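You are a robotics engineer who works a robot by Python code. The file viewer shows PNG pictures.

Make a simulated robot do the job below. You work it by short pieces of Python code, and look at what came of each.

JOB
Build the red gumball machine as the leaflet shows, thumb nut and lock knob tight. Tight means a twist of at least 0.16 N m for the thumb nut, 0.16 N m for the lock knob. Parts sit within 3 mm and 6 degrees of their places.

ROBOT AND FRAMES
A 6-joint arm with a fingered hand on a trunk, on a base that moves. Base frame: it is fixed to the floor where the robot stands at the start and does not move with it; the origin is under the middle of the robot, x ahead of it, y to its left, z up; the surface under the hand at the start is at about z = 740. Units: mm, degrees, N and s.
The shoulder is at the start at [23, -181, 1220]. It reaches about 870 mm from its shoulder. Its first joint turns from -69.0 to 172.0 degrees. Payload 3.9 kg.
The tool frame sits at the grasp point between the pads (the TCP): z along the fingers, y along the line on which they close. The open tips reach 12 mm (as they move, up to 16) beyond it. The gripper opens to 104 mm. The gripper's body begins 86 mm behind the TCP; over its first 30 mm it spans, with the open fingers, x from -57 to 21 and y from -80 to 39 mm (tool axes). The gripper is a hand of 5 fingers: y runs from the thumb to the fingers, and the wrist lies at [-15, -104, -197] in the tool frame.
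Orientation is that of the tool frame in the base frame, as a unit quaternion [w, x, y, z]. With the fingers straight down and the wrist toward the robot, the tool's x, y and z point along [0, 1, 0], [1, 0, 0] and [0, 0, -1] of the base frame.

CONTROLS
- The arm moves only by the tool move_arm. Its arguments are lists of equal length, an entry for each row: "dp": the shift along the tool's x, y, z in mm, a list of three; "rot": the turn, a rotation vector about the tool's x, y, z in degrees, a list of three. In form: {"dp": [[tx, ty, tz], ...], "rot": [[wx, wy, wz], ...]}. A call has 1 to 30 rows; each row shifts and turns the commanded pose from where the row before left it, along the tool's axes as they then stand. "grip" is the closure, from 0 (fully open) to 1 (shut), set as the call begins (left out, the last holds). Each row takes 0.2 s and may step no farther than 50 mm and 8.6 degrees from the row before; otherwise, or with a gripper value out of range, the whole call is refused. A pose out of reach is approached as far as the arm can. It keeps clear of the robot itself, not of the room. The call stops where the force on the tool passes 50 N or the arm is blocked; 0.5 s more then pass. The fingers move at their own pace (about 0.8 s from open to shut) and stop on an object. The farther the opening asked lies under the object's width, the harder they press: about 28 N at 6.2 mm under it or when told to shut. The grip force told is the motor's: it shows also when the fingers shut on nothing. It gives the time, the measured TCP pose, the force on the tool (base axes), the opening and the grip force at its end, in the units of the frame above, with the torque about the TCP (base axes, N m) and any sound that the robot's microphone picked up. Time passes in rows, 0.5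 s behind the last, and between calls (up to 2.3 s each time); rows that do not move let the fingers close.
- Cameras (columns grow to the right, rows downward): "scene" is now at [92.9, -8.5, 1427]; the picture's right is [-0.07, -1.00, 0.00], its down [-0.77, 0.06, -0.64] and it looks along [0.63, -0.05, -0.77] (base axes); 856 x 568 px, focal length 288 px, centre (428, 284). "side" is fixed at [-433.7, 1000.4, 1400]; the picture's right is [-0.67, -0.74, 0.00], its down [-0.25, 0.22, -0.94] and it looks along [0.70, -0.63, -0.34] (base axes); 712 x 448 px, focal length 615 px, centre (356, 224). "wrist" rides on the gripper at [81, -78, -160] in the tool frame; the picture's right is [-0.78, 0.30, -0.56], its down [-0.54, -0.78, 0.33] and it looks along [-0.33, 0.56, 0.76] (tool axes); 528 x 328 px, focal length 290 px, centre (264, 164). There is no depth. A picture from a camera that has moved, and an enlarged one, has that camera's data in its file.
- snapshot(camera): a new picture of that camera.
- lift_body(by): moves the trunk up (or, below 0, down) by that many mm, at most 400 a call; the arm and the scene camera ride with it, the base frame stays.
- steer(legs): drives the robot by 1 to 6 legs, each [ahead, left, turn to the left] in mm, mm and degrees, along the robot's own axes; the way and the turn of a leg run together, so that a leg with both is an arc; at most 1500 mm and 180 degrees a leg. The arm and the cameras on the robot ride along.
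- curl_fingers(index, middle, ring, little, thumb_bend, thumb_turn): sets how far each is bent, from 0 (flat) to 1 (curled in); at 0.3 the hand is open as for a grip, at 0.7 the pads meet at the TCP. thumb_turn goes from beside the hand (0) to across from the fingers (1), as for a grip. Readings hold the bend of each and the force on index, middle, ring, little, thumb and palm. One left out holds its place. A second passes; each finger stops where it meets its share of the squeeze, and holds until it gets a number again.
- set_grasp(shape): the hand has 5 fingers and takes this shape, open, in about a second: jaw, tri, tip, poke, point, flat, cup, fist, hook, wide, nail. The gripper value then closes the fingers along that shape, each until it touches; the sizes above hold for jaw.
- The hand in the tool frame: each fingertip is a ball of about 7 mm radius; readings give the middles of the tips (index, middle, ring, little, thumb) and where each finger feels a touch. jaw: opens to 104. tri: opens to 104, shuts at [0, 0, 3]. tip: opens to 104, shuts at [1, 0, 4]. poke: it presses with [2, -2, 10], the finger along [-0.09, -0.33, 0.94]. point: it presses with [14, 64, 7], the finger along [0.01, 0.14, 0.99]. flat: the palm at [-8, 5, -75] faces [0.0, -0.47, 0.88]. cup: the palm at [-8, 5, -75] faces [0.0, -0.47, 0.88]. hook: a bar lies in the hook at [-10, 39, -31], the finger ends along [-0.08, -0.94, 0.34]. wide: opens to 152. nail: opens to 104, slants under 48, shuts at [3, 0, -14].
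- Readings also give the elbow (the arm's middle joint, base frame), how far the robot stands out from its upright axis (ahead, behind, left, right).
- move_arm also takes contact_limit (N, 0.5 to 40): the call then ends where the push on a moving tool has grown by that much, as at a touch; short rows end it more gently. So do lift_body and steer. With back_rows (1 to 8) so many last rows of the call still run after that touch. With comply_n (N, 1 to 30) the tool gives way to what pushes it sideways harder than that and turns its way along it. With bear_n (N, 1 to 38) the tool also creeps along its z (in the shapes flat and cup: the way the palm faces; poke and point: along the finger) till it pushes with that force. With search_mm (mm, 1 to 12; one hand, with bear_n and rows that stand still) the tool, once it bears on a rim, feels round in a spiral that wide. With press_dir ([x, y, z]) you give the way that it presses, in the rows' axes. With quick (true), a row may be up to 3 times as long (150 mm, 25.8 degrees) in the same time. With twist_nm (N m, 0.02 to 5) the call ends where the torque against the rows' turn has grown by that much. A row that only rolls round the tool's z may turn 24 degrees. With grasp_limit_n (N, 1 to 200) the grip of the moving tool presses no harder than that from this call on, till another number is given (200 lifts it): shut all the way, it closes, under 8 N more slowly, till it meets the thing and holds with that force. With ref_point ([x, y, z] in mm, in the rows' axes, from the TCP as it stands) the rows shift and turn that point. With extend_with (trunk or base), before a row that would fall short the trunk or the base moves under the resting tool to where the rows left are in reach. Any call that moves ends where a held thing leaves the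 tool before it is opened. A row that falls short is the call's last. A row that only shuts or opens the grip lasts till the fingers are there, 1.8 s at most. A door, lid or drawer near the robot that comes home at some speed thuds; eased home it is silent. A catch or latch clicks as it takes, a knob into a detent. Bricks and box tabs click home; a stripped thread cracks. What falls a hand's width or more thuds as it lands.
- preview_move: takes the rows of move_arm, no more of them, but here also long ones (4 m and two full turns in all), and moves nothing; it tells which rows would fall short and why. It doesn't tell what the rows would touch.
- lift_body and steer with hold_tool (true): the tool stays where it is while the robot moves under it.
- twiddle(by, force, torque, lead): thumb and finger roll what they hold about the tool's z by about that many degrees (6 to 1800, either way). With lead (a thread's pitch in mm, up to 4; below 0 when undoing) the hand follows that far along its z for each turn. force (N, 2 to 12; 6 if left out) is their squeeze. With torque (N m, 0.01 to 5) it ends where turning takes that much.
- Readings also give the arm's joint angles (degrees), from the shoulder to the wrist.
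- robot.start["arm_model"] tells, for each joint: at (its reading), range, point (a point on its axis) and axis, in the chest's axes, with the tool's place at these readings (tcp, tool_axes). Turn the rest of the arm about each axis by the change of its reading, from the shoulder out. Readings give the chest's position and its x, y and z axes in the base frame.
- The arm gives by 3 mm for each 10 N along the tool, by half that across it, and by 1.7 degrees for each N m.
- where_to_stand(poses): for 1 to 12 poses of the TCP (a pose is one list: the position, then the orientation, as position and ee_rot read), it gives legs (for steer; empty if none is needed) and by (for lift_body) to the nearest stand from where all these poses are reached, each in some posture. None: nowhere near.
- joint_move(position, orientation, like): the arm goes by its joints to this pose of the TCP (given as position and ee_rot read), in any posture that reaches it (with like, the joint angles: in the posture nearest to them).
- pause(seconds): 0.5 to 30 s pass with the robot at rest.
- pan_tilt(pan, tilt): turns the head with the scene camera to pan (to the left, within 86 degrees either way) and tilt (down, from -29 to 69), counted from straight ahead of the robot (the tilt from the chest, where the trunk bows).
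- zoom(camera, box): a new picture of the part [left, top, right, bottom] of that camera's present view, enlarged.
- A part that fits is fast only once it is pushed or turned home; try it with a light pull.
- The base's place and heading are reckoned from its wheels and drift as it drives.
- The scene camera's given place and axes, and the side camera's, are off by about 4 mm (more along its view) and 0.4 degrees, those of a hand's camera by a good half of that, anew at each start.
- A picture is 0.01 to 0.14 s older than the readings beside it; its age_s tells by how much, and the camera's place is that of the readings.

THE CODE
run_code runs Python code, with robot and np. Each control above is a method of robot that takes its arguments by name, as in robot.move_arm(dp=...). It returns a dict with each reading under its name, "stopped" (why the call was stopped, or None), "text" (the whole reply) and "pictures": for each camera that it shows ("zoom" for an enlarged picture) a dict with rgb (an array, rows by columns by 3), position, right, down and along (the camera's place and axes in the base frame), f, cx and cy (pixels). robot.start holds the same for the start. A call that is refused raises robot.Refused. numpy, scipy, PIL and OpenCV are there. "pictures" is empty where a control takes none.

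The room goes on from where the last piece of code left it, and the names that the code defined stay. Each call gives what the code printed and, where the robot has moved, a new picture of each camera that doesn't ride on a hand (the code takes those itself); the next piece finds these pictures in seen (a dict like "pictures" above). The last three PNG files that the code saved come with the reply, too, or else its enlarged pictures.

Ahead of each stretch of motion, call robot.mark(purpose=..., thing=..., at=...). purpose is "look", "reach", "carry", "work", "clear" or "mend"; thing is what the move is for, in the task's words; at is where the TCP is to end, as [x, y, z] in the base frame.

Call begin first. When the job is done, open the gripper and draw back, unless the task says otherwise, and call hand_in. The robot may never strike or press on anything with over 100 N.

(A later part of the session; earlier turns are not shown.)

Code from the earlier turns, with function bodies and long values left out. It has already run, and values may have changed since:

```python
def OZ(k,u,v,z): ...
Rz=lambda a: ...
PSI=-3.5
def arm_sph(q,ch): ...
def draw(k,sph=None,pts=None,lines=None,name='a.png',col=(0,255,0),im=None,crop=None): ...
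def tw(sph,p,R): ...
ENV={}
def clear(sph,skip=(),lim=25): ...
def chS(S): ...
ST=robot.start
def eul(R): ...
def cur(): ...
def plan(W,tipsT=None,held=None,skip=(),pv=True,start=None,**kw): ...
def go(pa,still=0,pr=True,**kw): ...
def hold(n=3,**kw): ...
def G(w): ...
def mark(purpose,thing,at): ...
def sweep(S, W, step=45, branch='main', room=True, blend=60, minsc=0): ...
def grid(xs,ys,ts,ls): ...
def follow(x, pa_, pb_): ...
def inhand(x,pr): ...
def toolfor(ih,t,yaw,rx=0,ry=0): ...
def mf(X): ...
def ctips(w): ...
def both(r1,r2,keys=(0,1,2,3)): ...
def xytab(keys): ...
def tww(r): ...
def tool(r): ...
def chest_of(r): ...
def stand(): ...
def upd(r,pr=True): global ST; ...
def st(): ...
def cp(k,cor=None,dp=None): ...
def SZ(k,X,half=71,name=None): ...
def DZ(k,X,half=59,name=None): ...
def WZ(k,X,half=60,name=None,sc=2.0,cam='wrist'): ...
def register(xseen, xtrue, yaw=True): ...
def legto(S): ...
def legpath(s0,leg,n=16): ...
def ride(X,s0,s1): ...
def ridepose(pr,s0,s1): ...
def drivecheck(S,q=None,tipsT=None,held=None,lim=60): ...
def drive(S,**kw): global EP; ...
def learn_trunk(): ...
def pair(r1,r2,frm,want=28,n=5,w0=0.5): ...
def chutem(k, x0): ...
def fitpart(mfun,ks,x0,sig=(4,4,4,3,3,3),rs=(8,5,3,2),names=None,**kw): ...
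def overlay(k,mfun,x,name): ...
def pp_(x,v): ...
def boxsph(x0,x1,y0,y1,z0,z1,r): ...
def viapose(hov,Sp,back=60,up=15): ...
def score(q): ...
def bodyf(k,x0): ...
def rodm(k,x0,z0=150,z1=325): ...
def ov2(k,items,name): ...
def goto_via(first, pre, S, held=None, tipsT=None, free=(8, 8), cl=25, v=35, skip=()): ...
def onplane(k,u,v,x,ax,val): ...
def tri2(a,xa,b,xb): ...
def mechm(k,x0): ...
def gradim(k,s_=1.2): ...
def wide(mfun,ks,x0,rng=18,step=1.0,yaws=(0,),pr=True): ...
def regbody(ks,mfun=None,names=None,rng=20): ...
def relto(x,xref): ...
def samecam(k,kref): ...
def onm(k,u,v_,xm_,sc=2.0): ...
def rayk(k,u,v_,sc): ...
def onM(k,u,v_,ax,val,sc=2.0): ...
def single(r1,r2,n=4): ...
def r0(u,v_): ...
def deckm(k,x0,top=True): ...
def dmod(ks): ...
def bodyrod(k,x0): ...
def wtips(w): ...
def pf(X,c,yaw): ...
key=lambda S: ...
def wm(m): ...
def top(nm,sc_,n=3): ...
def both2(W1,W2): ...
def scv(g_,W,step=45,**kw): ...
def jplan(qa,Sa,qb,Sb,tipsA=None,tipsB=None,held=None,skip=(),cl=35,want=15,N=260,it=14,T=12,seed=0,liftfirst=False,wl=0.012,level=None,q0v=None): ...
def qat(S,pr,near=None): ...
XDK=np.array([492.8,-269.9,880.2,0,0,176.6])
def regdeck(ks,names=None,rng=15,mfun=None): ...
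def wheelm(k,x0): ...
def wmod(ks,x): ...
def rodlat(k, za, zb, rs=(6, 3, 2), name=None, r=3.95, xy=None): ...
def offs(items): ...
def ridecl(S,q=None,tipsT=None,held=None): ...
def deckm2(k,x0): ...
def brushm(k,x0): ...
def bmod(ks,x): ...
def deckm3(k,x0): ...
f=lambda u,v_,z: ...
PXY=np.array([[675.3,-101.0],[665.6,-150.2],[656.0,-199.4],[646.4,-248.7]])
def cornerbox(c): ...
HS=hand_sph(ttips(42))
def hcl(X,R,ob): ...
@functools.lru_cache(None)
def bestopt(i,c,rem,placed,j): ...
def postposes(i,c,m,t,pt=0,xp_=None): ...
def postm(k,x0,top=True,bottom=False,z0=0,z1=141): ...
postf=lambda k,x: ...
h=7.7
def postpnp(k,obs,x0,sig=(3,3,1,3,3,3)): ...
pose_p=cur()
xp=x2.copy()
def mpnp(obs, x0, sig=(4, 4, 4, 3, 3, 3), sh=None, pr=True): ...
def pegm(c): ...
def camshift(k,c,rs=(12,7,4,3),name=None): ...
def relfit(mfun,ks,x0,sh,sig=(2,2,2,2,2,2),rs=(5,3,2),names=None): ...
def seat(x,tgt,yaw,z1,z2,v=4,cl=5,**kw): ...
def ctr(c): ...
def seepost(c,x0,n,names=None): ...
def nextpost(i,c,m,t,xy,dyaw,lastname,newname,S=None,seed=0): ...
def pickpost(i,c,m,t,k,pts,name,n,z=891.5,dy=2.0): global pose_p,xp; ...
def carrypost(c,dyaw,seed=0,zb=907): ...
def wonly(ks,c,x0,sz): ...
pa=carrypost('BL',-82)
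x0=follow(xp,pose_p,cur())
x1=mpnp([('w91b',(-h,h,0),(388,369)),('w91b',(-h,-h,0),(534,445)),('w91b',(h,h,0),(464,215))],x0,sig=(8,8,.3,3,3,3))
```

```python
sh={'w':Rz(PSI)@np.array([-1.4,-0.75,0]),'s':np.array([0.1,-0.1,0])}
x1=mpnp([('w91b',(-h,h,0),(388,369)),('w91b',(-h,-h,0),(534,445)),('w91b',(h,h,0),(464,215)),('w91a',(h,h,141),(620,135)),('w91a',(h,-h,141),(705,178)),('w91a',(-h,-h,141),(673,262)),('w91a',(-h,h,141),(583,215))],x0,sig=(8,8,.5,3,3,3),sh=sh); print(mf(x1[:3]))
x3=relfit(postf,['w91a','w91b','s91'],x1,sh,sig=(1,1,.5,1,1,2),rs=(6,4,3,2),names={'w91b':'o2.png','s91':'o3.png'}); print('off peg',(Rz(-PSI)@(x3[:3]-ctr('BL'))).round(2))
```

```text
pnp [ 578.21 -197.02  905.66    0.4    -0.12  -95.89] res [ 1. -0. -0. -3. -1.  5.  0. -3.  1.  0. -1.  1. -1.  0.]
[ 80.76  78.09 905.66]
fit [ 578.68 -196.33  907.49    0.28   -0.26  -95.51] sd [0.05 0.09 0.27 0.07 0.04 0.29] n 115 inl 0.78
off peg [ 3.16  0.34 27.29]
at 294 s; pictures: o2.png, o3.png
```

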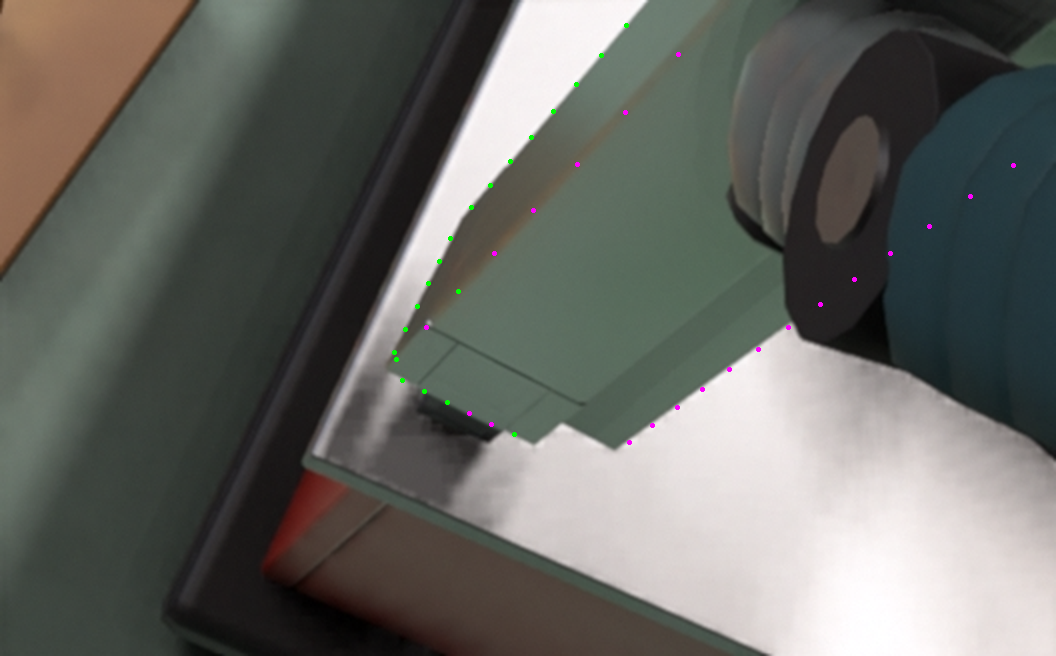

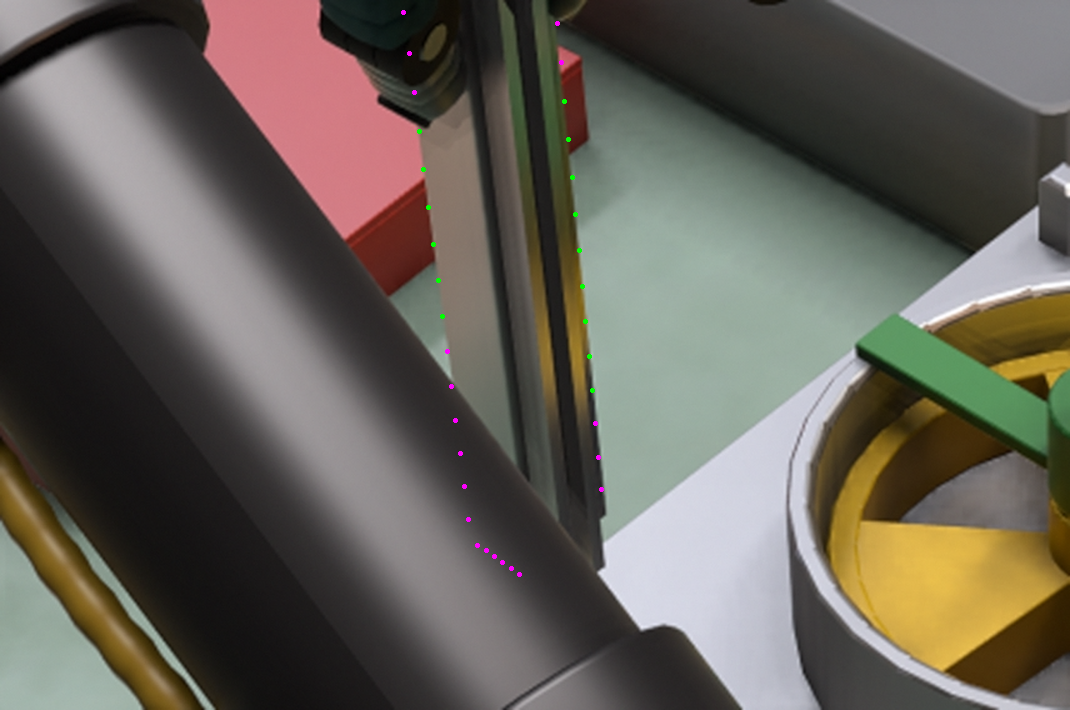

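```python
x3=np.r_[ctr('BL')[:2]+(Rz(PSI)@[2.75,0.05,0])[:2],906.2,0.3,-0.2,-95.6]
x0=seat(x3,ctr('BL'),-93.4,902.0,877,cl=6)
WZ('w92',x0[:3]+[0,0,5],half=50,name='w92.png')
```

```text
shift [-2.1  0.6 -4.1]
t 296.4 p [ 573.5 -201.6 1024. ] ytp [-90.4  14.1   1.5] F [-1.3, -0.5, -1.9] M [0.01, -0.05, 0.0] w 13.9 ff [26.7, 0.0, 0.0, 0.0, 13.2, 0.1] STOP:stopped in row 8: the force on the tool changed by as much as was asked; the commanded pose now lies on the ro 
now [ 81.91  79.79 897.21] [  0.17  -0.39 -93.53]
at 296 s; pictures: scene, side, w92.png
```

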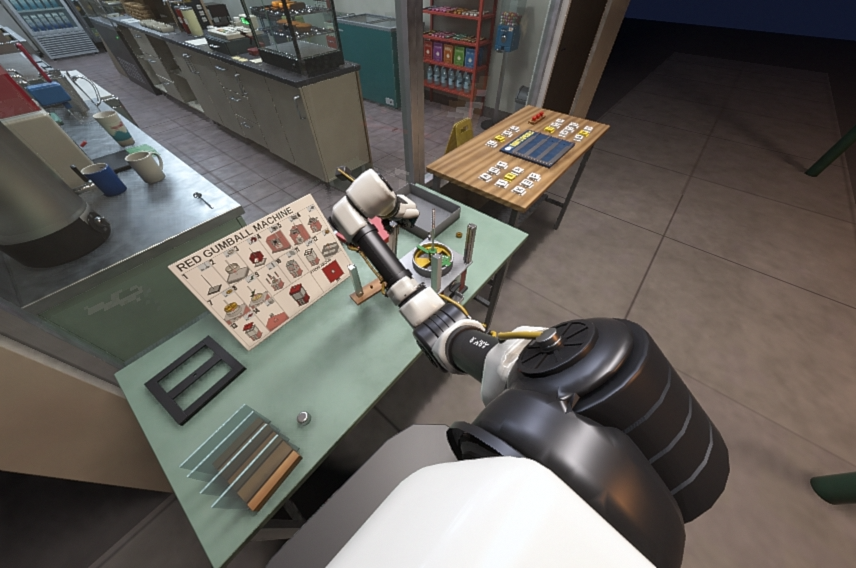

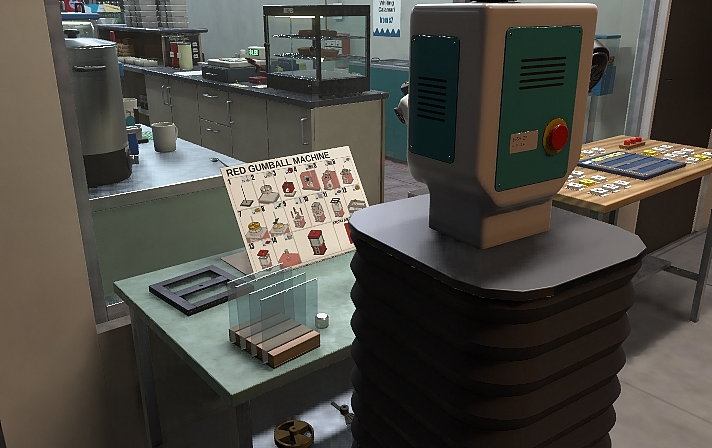

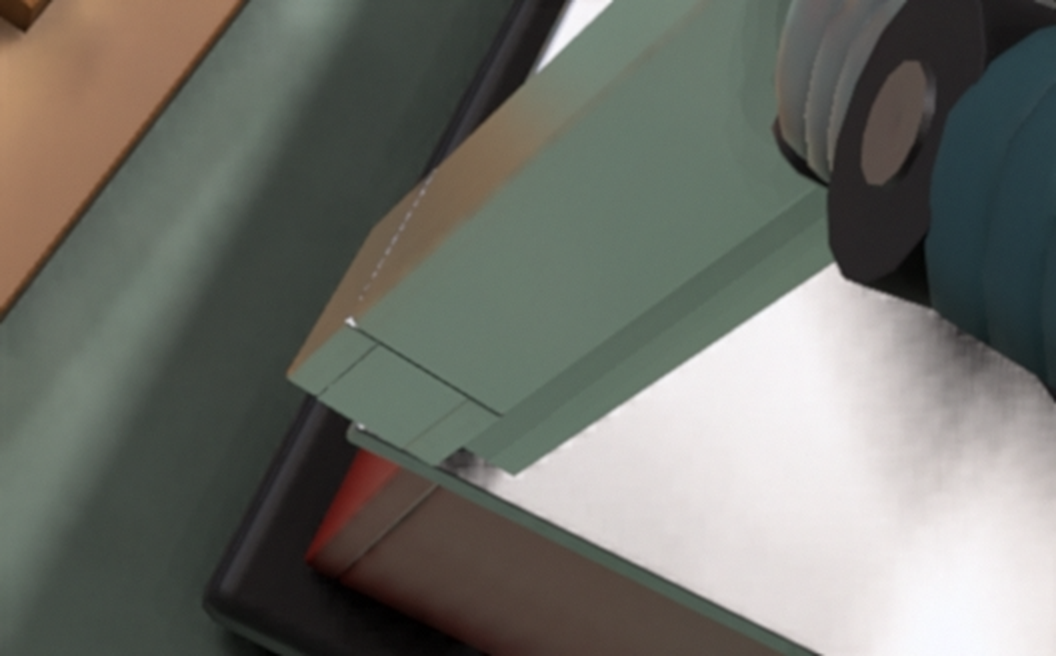

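```python
print(ST['fingertips'],ST['touch'],ST['joint angles'])
WZ('w93a',x0[:3]+[0,0,60],half=130,name='w93a.png'); SZ('s93',x0[:3]+[0,0,60],half=34,name='s93.png')
print('corner',mf(OZ('w92',358,425,880.2)))
```

```text
[[1.4, 11.1, 4.3], [-8.3, -3.3, -58.9], [-25.0, -4.5, -64.9], [-36.6, -5.2, -70.5], [3.4, -15.4, 1.9]] [[0.6, 12.2, 4.0], None, None, None, [2.1, -9.4, 1.8]] [33.0, 14.4, 0.0, 83.8, -22.2, -94.6, 75.1]
corner [ 90.68  89.24 880.2 ]
at 296 s; pictures: w93a.png, s93.png
```

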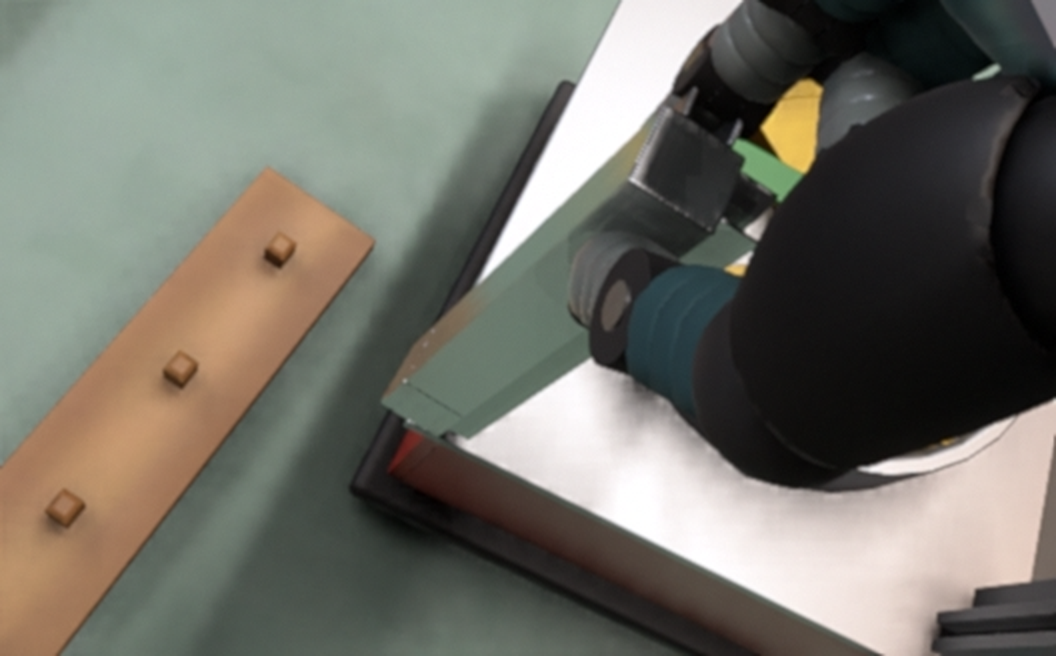

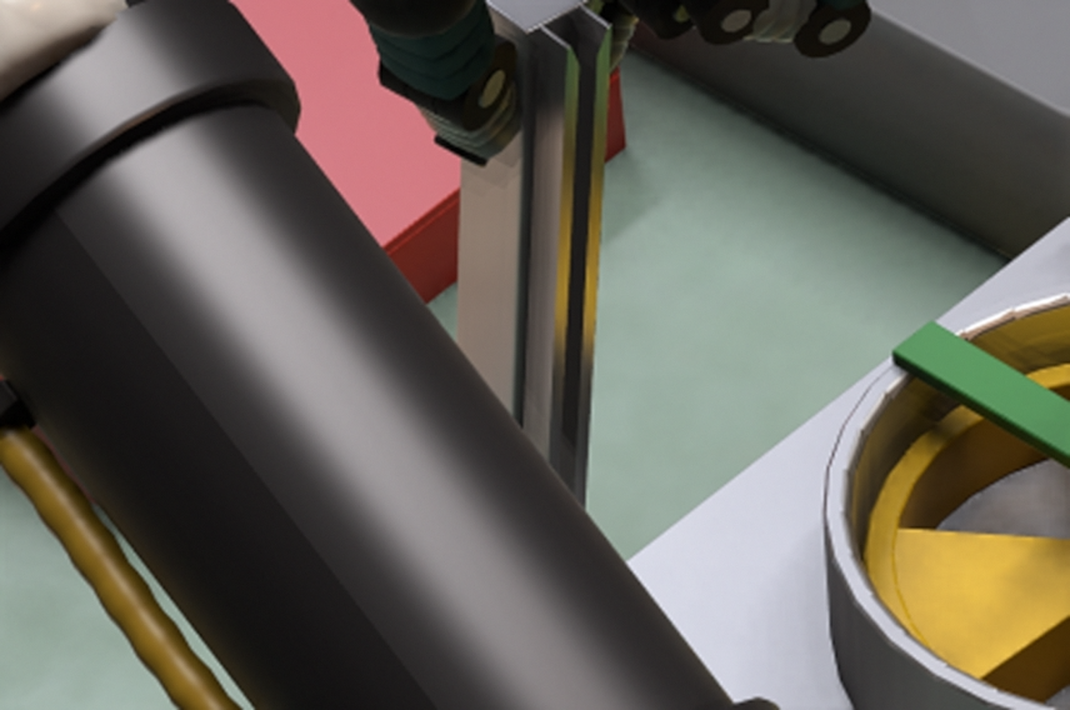

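```python
sh={'w':Rz(PSI)@np.array([0.7,-0.75,0]),'s':np.array([0.1,-0.1,0])}
x1=mpnp([('w92',(-h,h,0),(287,375)),('w92',(-h,-h,0),(438,465)),('w92',(h,h,0),(371,228)),('w93a',(h,h,141),(667,105)),('w93a',(h,-h,141),(744,160)),('w93a',(-h,-h,141),(712,234)),('w93a',(-h,h,141),(630,178)),('s93',(-h,-h,141),(527,33))],x0,sig=(10,10,4,8,8,8),sh=sh); print(mf(x1[:3]))
x3=relfit(postf,['w93a','w92','s93'],x1,sh,sig=(1,1,2,1,1,2),rs=(6,4,3,2),names={'w93a':'o2.png','s93':'o3.png'}); print('off peg',(Rz(-PSI)@(x3[:3]-ctr('BL'))).round(2))
print(inhand(x3,cur())[0])
```

```text
pnp [ 588.74 -189.84  898.33    4.56   -5.35  -96.5 ] res [ 1.  1. -7. -4.  2.  2. -1. -1.  2. -3.  1.  1. -2.  2.  0.  0.]
[ 90.83  85.89 898.33]
fit [ 589.01 -189.48  898.39    4.7    -5.45  -95.53] sd [0.04 0.05 0.11 0.04 0.04 0.27] n 124 inl 0.84
off peg [13.05  7.81 18.19]
[-15.65 -15.42 125.24]
at 296 s; pictures: o2.png, o3.png
```

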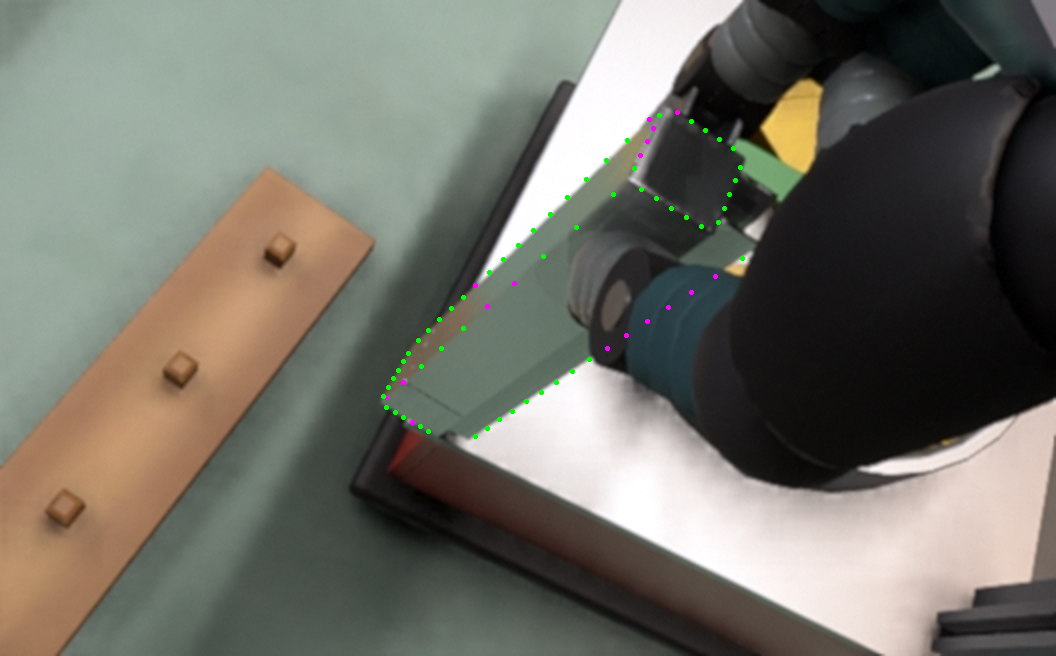

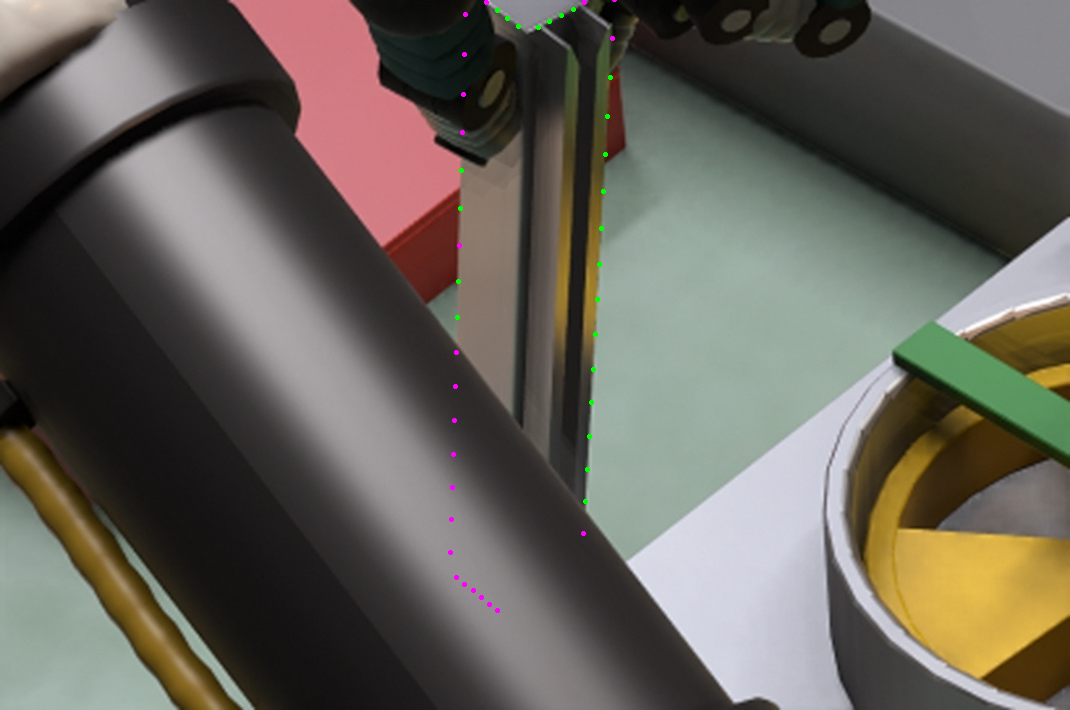

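```python
ih=inhand(x3,cur()); p1,R1=toolfor(ih,[*ctr('BL')[:2],906],-93.4); print(p1-cur()[0],eul(R1))
pr=cur(); pa=plan([(pr[0]+[0,0,8],pr[1],3),(p1,R1)],pv=False,v=9,v0=4,v1=4)
mark('mend','third post',p1)
r=go(pa); x0=follow(x3,pr,cur()); print(x0,ST['fingertips'][0],ST['fingertips'][4])
WZ('w94a',x0[:3]+[0,0,60],half=130); SZ('s94',x0[:3]+[0,0,60],half=34); WZ('w94b',x0[:3]+[0,0,-2],half=50)
ov2('w94b',[(postf,x0),(pegm('BL'),XDK)],'o1.png'); ov2('w94a',[(postf,x0)],'o2.png'); ov2('s94',[(postf,x0)],'o3.png')
```

```text
[-1.4   3.26  9.09] [-87.9    8.7    6.18]
rows 6 err 0.0 dq 1 |q6| 95 self 55 marg [ 99.  35.  60. 135.  20.  97.] end [ 35.  12.  81. -29. -95.  69.] {'arm': {}, 'hand': {}}
t 298.1 p [ 571.1 -197.1 1032.4] ytp [-87.7   8.5   6.4] F [-0.3, 0.6, -1.4] M [-0.02, 0.0, -0.02] w 13.9 ff [26.9, 0.1, 0.0, 0.0, 13.3, 0.0]  
[ 574.06 -195.69  905.29   -0.21    0.19  -93.22] [1.4, 11.1, 4.3] [3.4, -15.4, 1.9]
at 298 s; pictures: scene, side, o1.png, o2.png, o3.png
```

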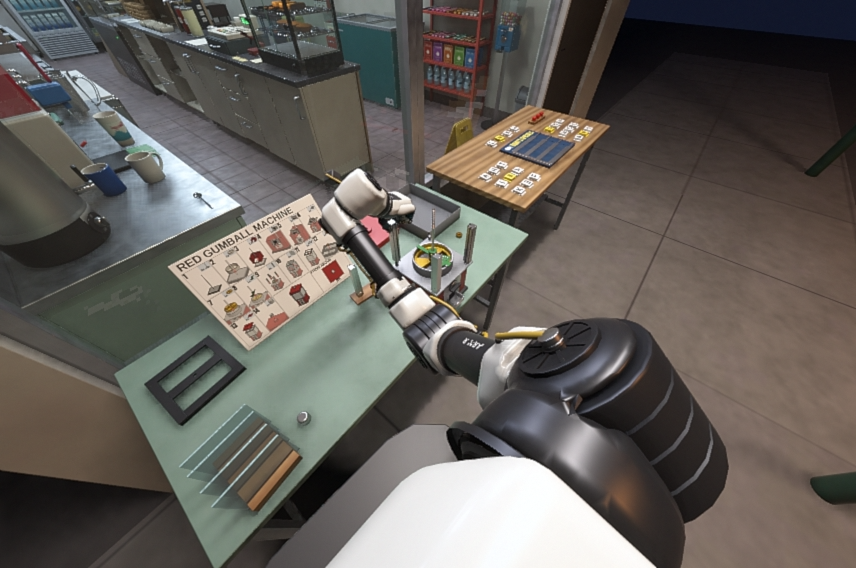

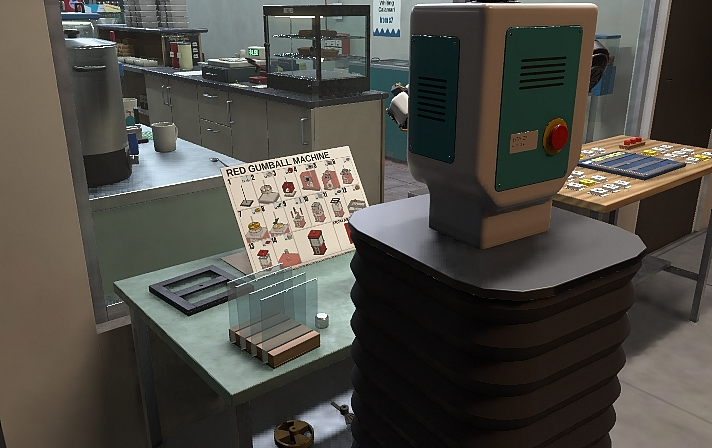

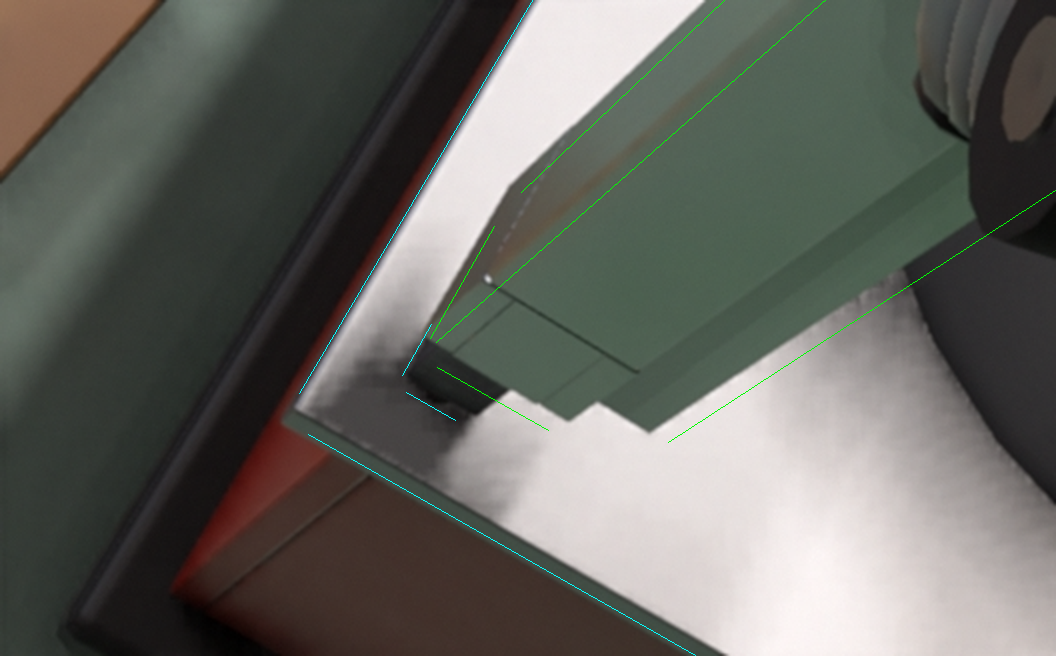

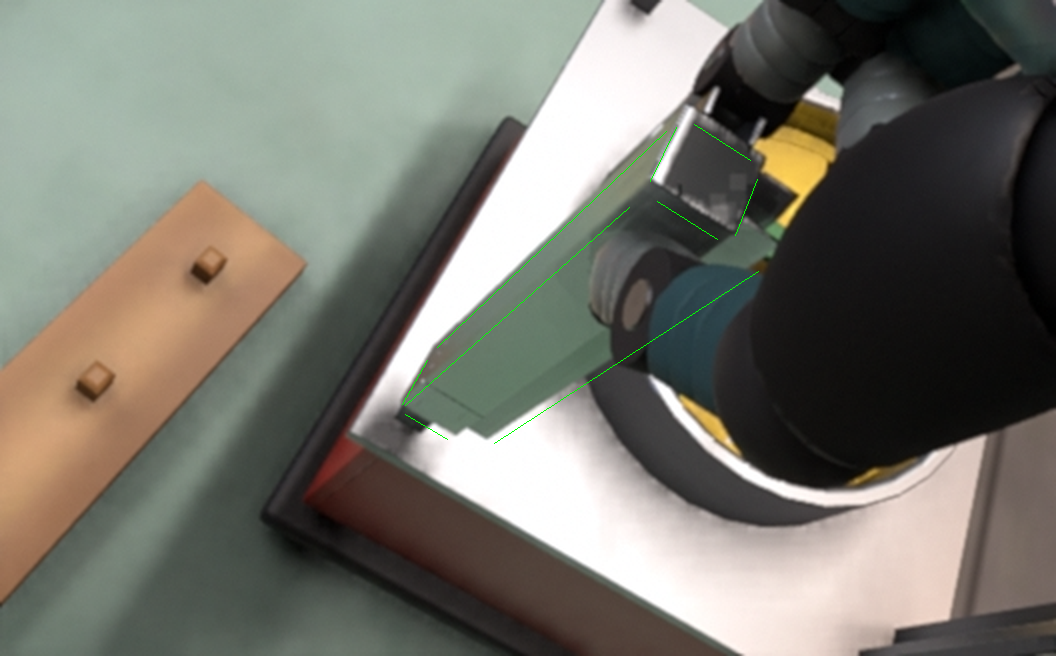

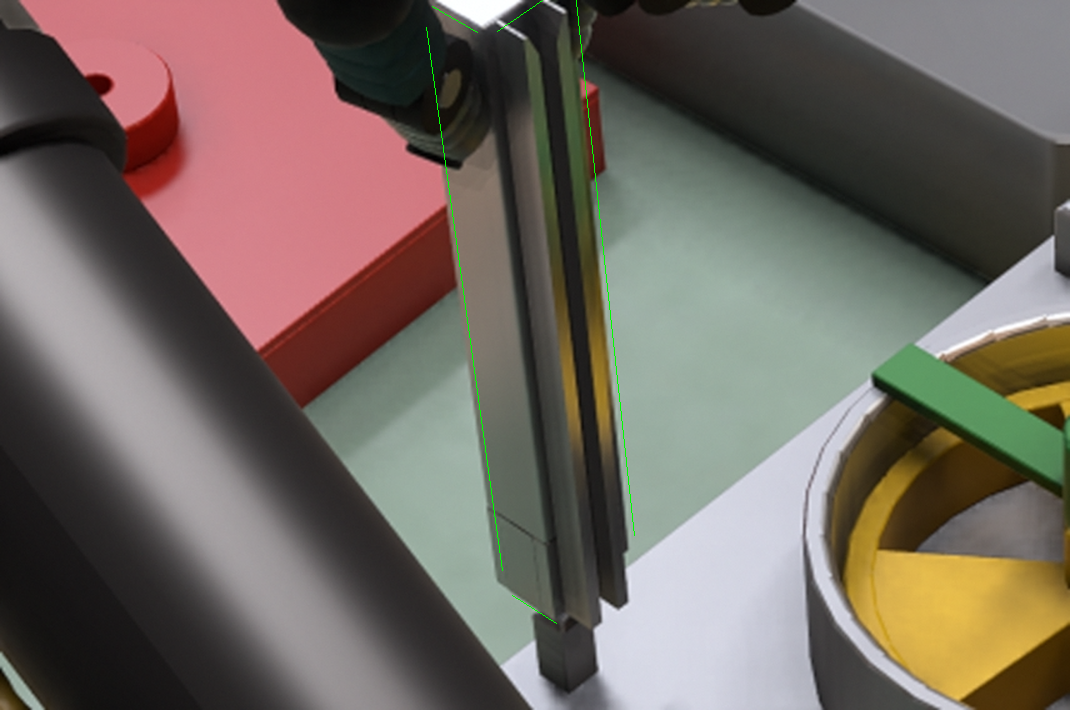

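```python
print('wrist',[mf(OZ('w94b',*u,880.2)).round(1)[:2] for u in [(405,373),(478,416),(295,408)]])
print('scene',[mf(OZ('s94',*u,880.2)).round(1)[:2] for u in [(569,693),(540,674),(597,671)]])
sw=camshift('w94b','BL',rs=(16,10,6,3),name='o1.png'); print(Rz(-PSI)@sw)
```

```text
wrist [array([81.9, 80.9]), array([73.5, 81. ]), array([89.4, 88.8])]
scene [array([74.3, 82.6]), array([82.3, 82.6]), array([74.3, 74.7])]
[-0.32 -1.44 -0.  ]
at 298 s; pictures: o1.png
```

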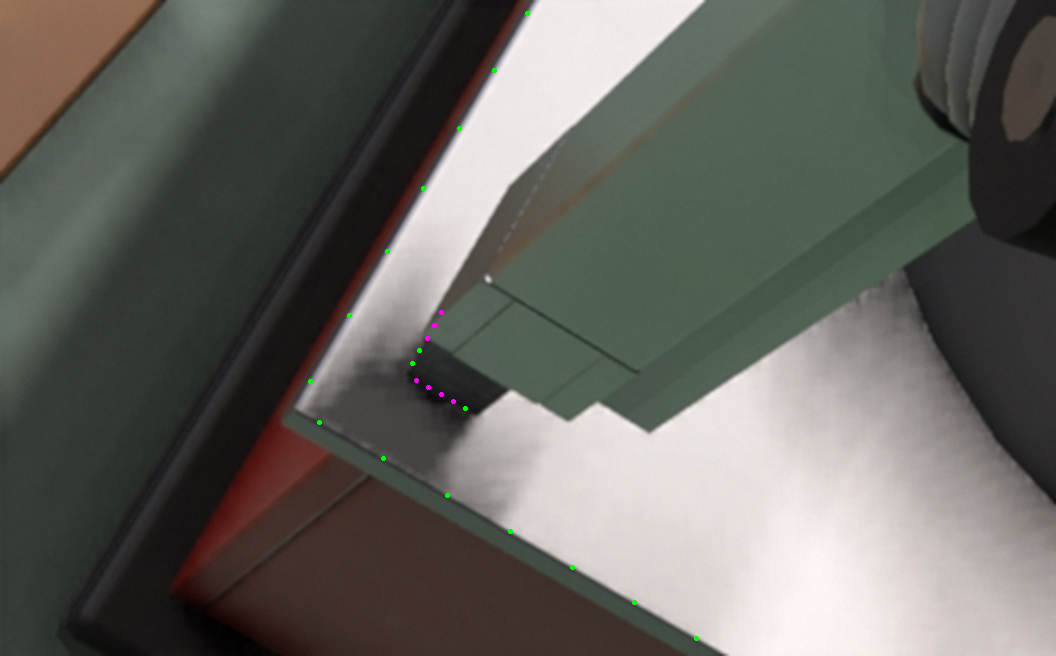

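```python
sh={'w':Rz(PSI)@np.array([-0.45,-1.3,0]),'s':Rz(PSI)@np.array([0.1,0.4,0])}
x1=mpnp([('w94b',(-h,h,0),(425,334)),('w94b',(-h,-h,0),(569,421)),('w94b',(h,h,0),(510,186)),('s94',(-h,h,0),(498,580)),('s94',(-h,-h,0),(561,622))],x0,sig=(5,5,3,.3,.3,3),sh=sh); print(Rz(-PSI)@(x1[:3]-ctr('BL')))
x3=relfit(postf,['w94a','w94b','s94'],x1,sh,sig=(1,1,2,1,1,2),rs=(6,4,3,2),names={'w94b':'o2.png','s94':'o3.png'}); print('off peg',(Rz(-PSI)@(x3[:3]-ctr('BL'))).round(2))
```

```text
pnp [ 575.27 -195.88  906.74   -0.22    0.16  -93.83] res [ 0.  0.  0. -2.  0.  1.  1.  3. -5. -1.]
[-0.26  0.58 26.54]
fit [ 575.55 -195.64  906.75   -0.     -0.06  -93.69] sd [0.04 0.05 0.09 0.04 0.03 0.26] n 130 inl 0.82
off peg [-0.    0.84 26.55]
at 298 s; pictures: o2.png, o3.png
```

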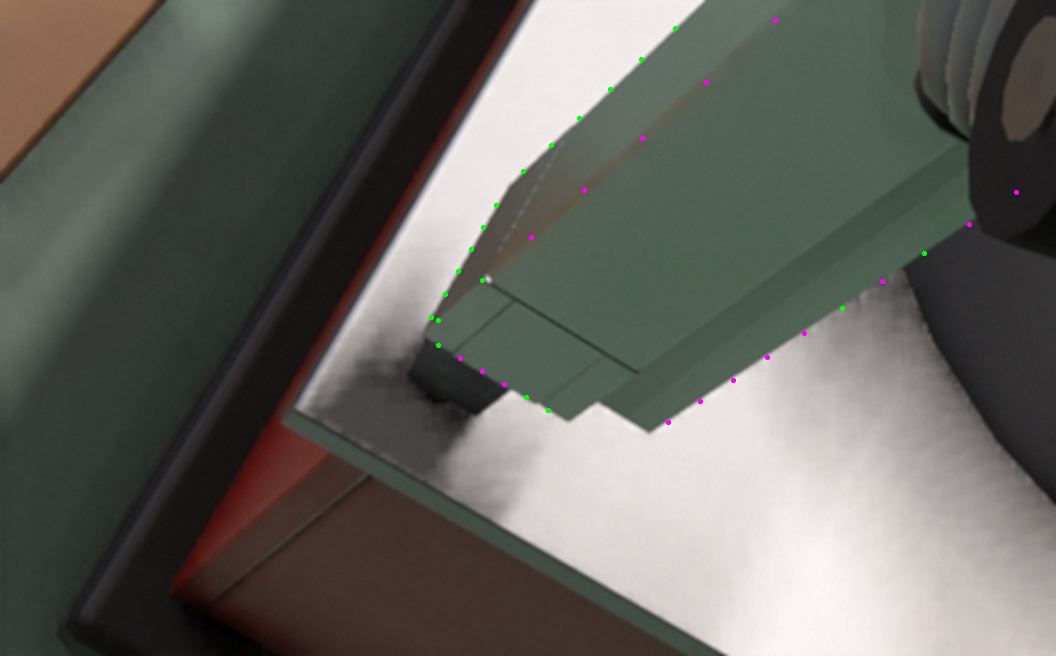

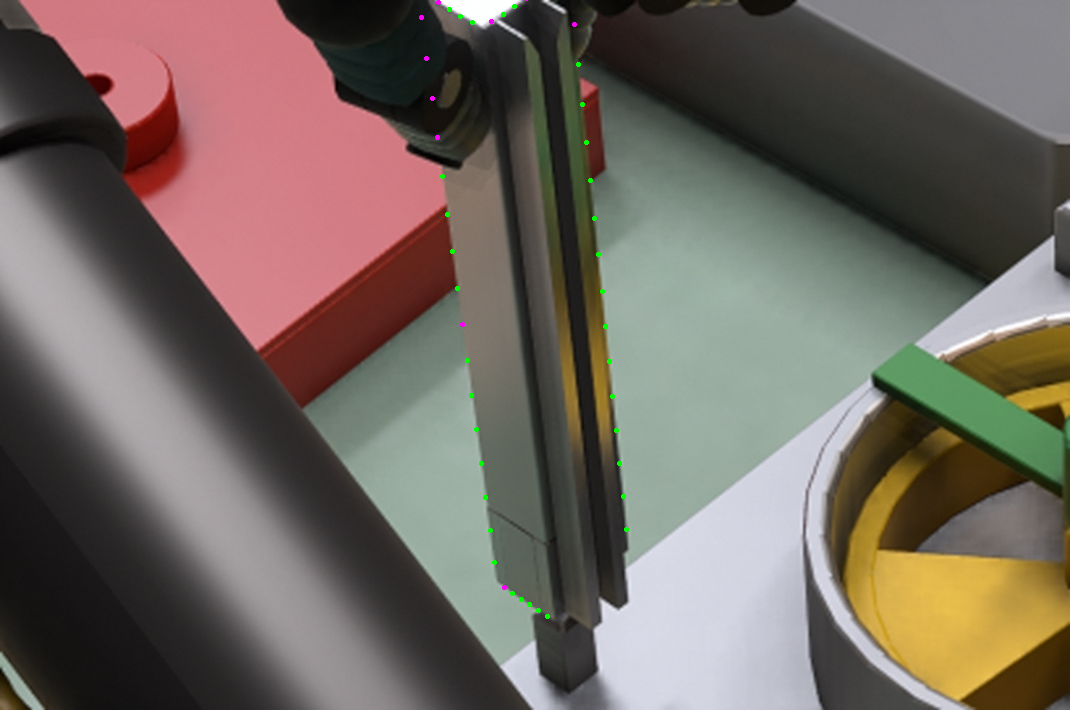

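```python
x3=np.r_[ctr('BL')[:2]+(Rz(PSI)@[-0.1,0.7,0])[:2],906.7,0,0,-93.7]
mark('carry','third post',ctr('BL')+[0,0,127])
x0=seat(x3,ctr('BL'),-93.4,903.0,877,v=3.5,cl=3.5)
SZ('s95',ctr('BL')+[0,0,30],half=30,name='s95.png')
```

```text
shift [ 0.1 -0.7 -3.7]
t 300.8 p [ 571.1 -199.4 1005.8] ytp [-87.7   8.5   6.4] F [-0.3, -0.4, -0.6] M [0.02, 0.05, -0.02] w 13.6 ff [26.7, 0.1, 0.1, 0.0, 12.9, 0.1] STOP:stopped in row 9: the force on the tool changed by as much as was asked; the commanded pose now lies on the ro 
now [ 78.06  76.87 880.1 ] [  0.    0.  -93.7]
at 301 s; pictures: scene, side, s95.png
```

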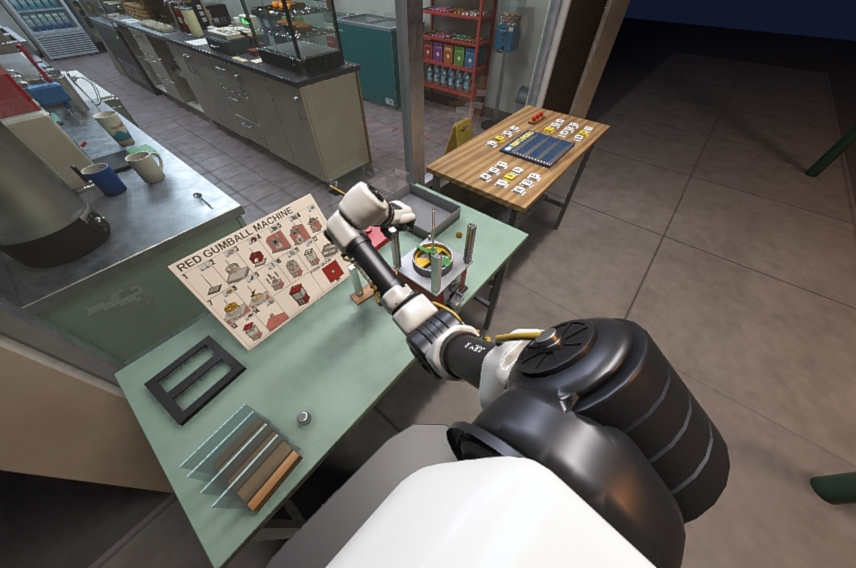

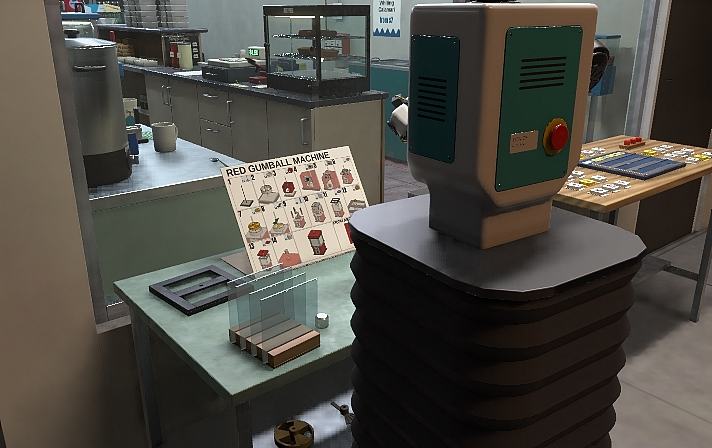

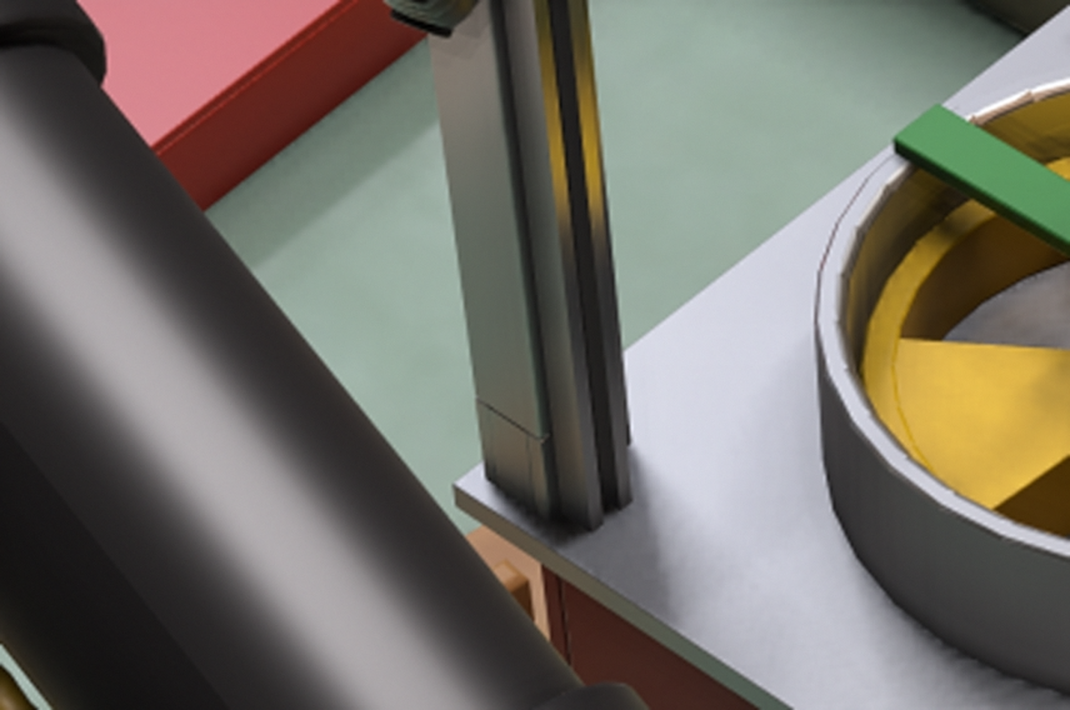

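```python
mark('clear','third post',cur()[0]+[0,0,34])
r=hold(2,grip=G(42)); print(ST['fingertips'][0],ST['fingertips'][4])
ENV['cpostBL']=cornerbox('BL'); s0=stand()
PXY[0]=[674.3,-101.5]
for hd in (6,10,14,18,22):
    S=np.r_[s0[:2],hd,96]; L=[]
    for m in (1,0,-1):
        for t in range(-32,33,8):
            (pg,R),ih,(pp,R2)=postposes(0,'BR',m,t)
            r1=sweep(S[None],[(pg+[0,0,40],R),(pg,R)]); 
            if not len(r1[0]): continue
            r2=sweep(S[None],[(pp+[0,0,28],R2),(pp,R2)])
            if len(r2[0]): L.append((round(min(r1[1][0],r2[1][0])),m,t,round(r1[1][0]),round(r2[1][0]),clear(tw(HS,pp,R2),lim=30)))
    print(hd,sorted(L,key=lambda x:-x[0])[:3])
```

```text
t 303.2 p [ 571.1 -197.3 1005.4] ytp [-87.7   8.5   6.5] F [0.5, -0.4, 0.0] M [0.0, 0.02, -0.04] w 43.2 ff [0.0, 0.0, 0.1, 0.0, 0.0, 0.1]  {'mean force': [0.05, 2.34, -0.33]}
[0.3, 28.6, 4.0] [-0.1, -29.0, 2.4]
6 [(4, 1, -16, 4, 11, {})]
10 [(4, 1, -16, 4, 21, {})]
14 [(10, 1, -8, 10, 17, {}), (4, 1, -16, 4, 18, {})]
18 [(17, 1, -8, 17, 18, {}), (4, 1, -16, 4, 16, {})]
22 [(4, 1, -16, 4, 18, {})]
at 303 s; pictures: scene, side
```

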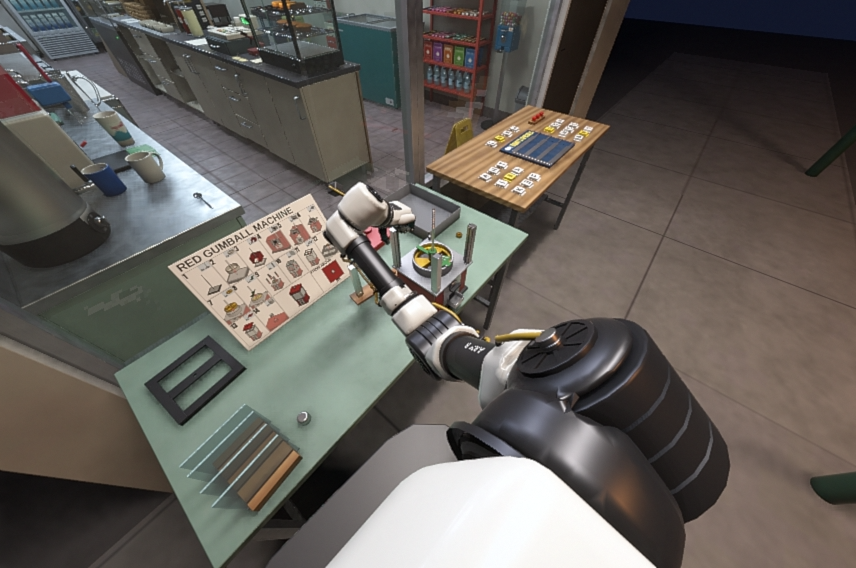

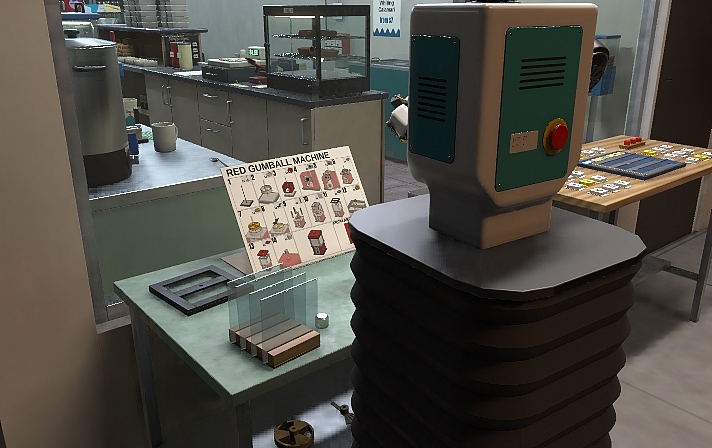

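```python
L=[]
for dx in (0,):
  for hd in (14,16,18,20,22):
    S=np.r_[s0[0]+dx,s0[1],hd,96]
    for t in (-11,-8,-5,-2):
        for pt in (0,-4):
            (pg,R),ih,(pp,R2)=postposes(0,'BR',1,t,pt)
            r1=sweep(S[None],[(pg+[0,0,40],R),(pg,R)]); 
            if not len(r1[0]): continue
            r2=sweep(S[None],[(pp+[0,0,28],R2),(pp,R2)])
            if len(r2[0]): L.append((round(min(r1[1][0],r2[1][0])),hd,t,pt,r1[3][0].round().tolist(),r2[3][0].round().tolist(),clear(arm_sph(r1[3][0],chS(S))[0],lim=50),clear(tw(HS,pg,R),lim=40)))
for l in sorted(L,key=lambda x:-x[0])[:6]: print(l)
```

```text
(18, 14, -8, -4, [41.0, 42.0, 38.0, 64.0, -85.0, -101.0], [26.0, 57.0, 55.0, 16.0, -94.0, 73.0], {'cpostBL': 32.7}, {'post0': 8.9, 'cpostBL': 9.8})
(18, 16, -8, -4, [36.0, 45.0, 42.0, 68.0, -85.0, -99.0], [18.0, 62.0, 59.0, 24.0, -94.0, 78.0], {'cpostBL': 33.0}, {'post0': 8.9, 'cpostBL': 9.8})
(18, 18, -8, -4, [31.0, 48.0, 46.0, 73.0, -83.0, -97.0], [8.0, 69.0, 62.0, 34.0, -92.0, 84.0], {'cpostBL': 33.3}, {'post0': 8.9, 'cpostBL': 9.8})
(17, 16, -8, 0, [41.0, 45.0, 33.0, 70.0, -85.0, -105.0], [16.0, 62.0, 61.0, 20.0, -94.0, 80.0], {'cpostBL': 26.0}, {'post0': 9.2, 'cpostBL': -1.3})
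(17, 16, -5, -4, [46.0, 43.0, 29.0, 62.0, -86.0, -104.0], [10.0, 66.0, 64.0, 31.0, -91.0, 84.0], {'cpostBL': 40.3}, {'post0': 8.9, 'cpostBL': 10.8})
(17, 18, -8, 0, [35.0, 48.0, 39.0, 75.0, -84.0, -102.0], [6.0, 68.0, 65.0, 31.0, -92.0, 87.0], {'cpostBL': 26.3}, {'post0': 9.2, 'cpostBL': -1.3})
at 303 s; pictures: none, as the robot has not moved
```

```python
g=grid([35,60,83],np.arange(106,387,40),np.arange(0,51,5),[40,96,130]); KG=key(g); IX={k:i for i,k in enumerate(KG)}; print(len(g))
RR={}
for m in (1,0,-1):
  for t in (-30,-20,-8,0,8,16,24,32):
    for pt in (0,-4):
        (pg,R),ih,(pp,R2)=postposes(0,'BR',m,t,pt)
        c1=min(list({k:v_ for k,v_ in clear(tw(HS,pg,R),lim=40).items() if k!='post0'}.values())+[40]); c2=min(list(clear(tw(HS,pp,R2),lim=40).values())+[40])
        if min(c1,c2)<15: continue
        a=scv(g,[(pg+[0,0,40],R),(pg,R)]); b=scv(g,[(pp+[0,0,28],R2),(pp,R2)]); RR[m,t,pt]=(a,b); j=np.minimum(a,b).argmax()
        print(m,t,pt,'cl %.0f %.0f'%(c1,c2),'max %d %d'%(a.max(),b.max()),'both',g[j],int(a[j]),int(b[j]))
```

```text
726
1 0 -4 cl 15 40 max 35 30 both [ 83. 186.  15. 130.] 24 16
1 8 -4 cl 24 32 max 35 35 both [ 83. 186.  10.  40.] 7 8
1 16 -4 cl 40 18 max 30 39 both [ 35. 106.   0.  40.] 0 4
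0 -30 0 cl 40 40 max 52 0 both [ 35. 106.   0.  40.] 8 0
0 -30 -4 cl 40 40 max 50 0 both [ 35. 106.   0.  40.] 9 0
0 -20 0 cl 40 40 max 53 0 both [ 35. 106.   0.  40.] 10 0
0 -20 -4 cl 40 40 max 51 0 both [ 35. 106.   0.  40.] 11 0
0 -8 0 cl 40 40 max 52 0 both [ 35. 106.   0.  40.] 14 0
0 -8 -4 cl 40 40 max 53 0 both [ 60. 186.  35. 130.] 24 0
0 0 0 cl 40 40 max 35 0 both [ 35. 106.   0.  40.] 17 0
0 0 -4 cl 40 40 max 37 0 both [ 35. 106.   0.  40.] 18 0
0 8 0 cl 23 40 max 19 0 both [ 35. 106.   0.  40.] 19 0
0 8 -4 cl 25 37 max 21 0 both [ 60. 146.  30. 130.] 14 0
-1 -20 0 cl 38 40 max 20 28 both [ 83. 266.  20.  40.] 1 6
-1 -20 -4 cl 40 40 max 19 29 both [ 35. 106.   0.  40.] 0 8
-1 -8 0 cl 40 40 max 25 21 both [ 83. 186.  15. 130.] 13 18
-1 -8 -4 cl 40 40 max 25 23 both [ 83. 186.  15. 130.] 12 15
-1 0 0 cl 40 40 max 27 16 both [ 60. 106.  15. 130.] 13 14
-1 0 -4 cl 40 40 max 28 19 both [ 60. 106.  15. 130.] 15 15
-1 8 0 cl 40 40 max 32 9 both [ 60. 106.  25. 130.] 10 9
-1 8 -4 cl 40 40 max 31 12 both [ 35. 106.  25. 130.] 13 12
-1 16 0 cl 40 40 max 35 8 both [ 60. 106.  30. 130.] 10 8
-1 16 -4 cl 40 40 max 37 9 both [ 35. 106.  35. 130.] 10 9
-1 24 0 cl 40 40 max 39 0 both [ 35. 106.   0.  40.] 8 0
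-1 24 -4 cl 40 40 max 40 3 both [ 60. 106.  35.  96.] 6 3
-1 32 0 cl 40 40 max 43 0 both [ 35. 106.   0.  40.] 7 0
-1 32 -4 cl 40 40 max 45 0 both [ 35. 106.   0.  40.] 8 0
at 303 s; pictures: none, as the robot has not moved
```

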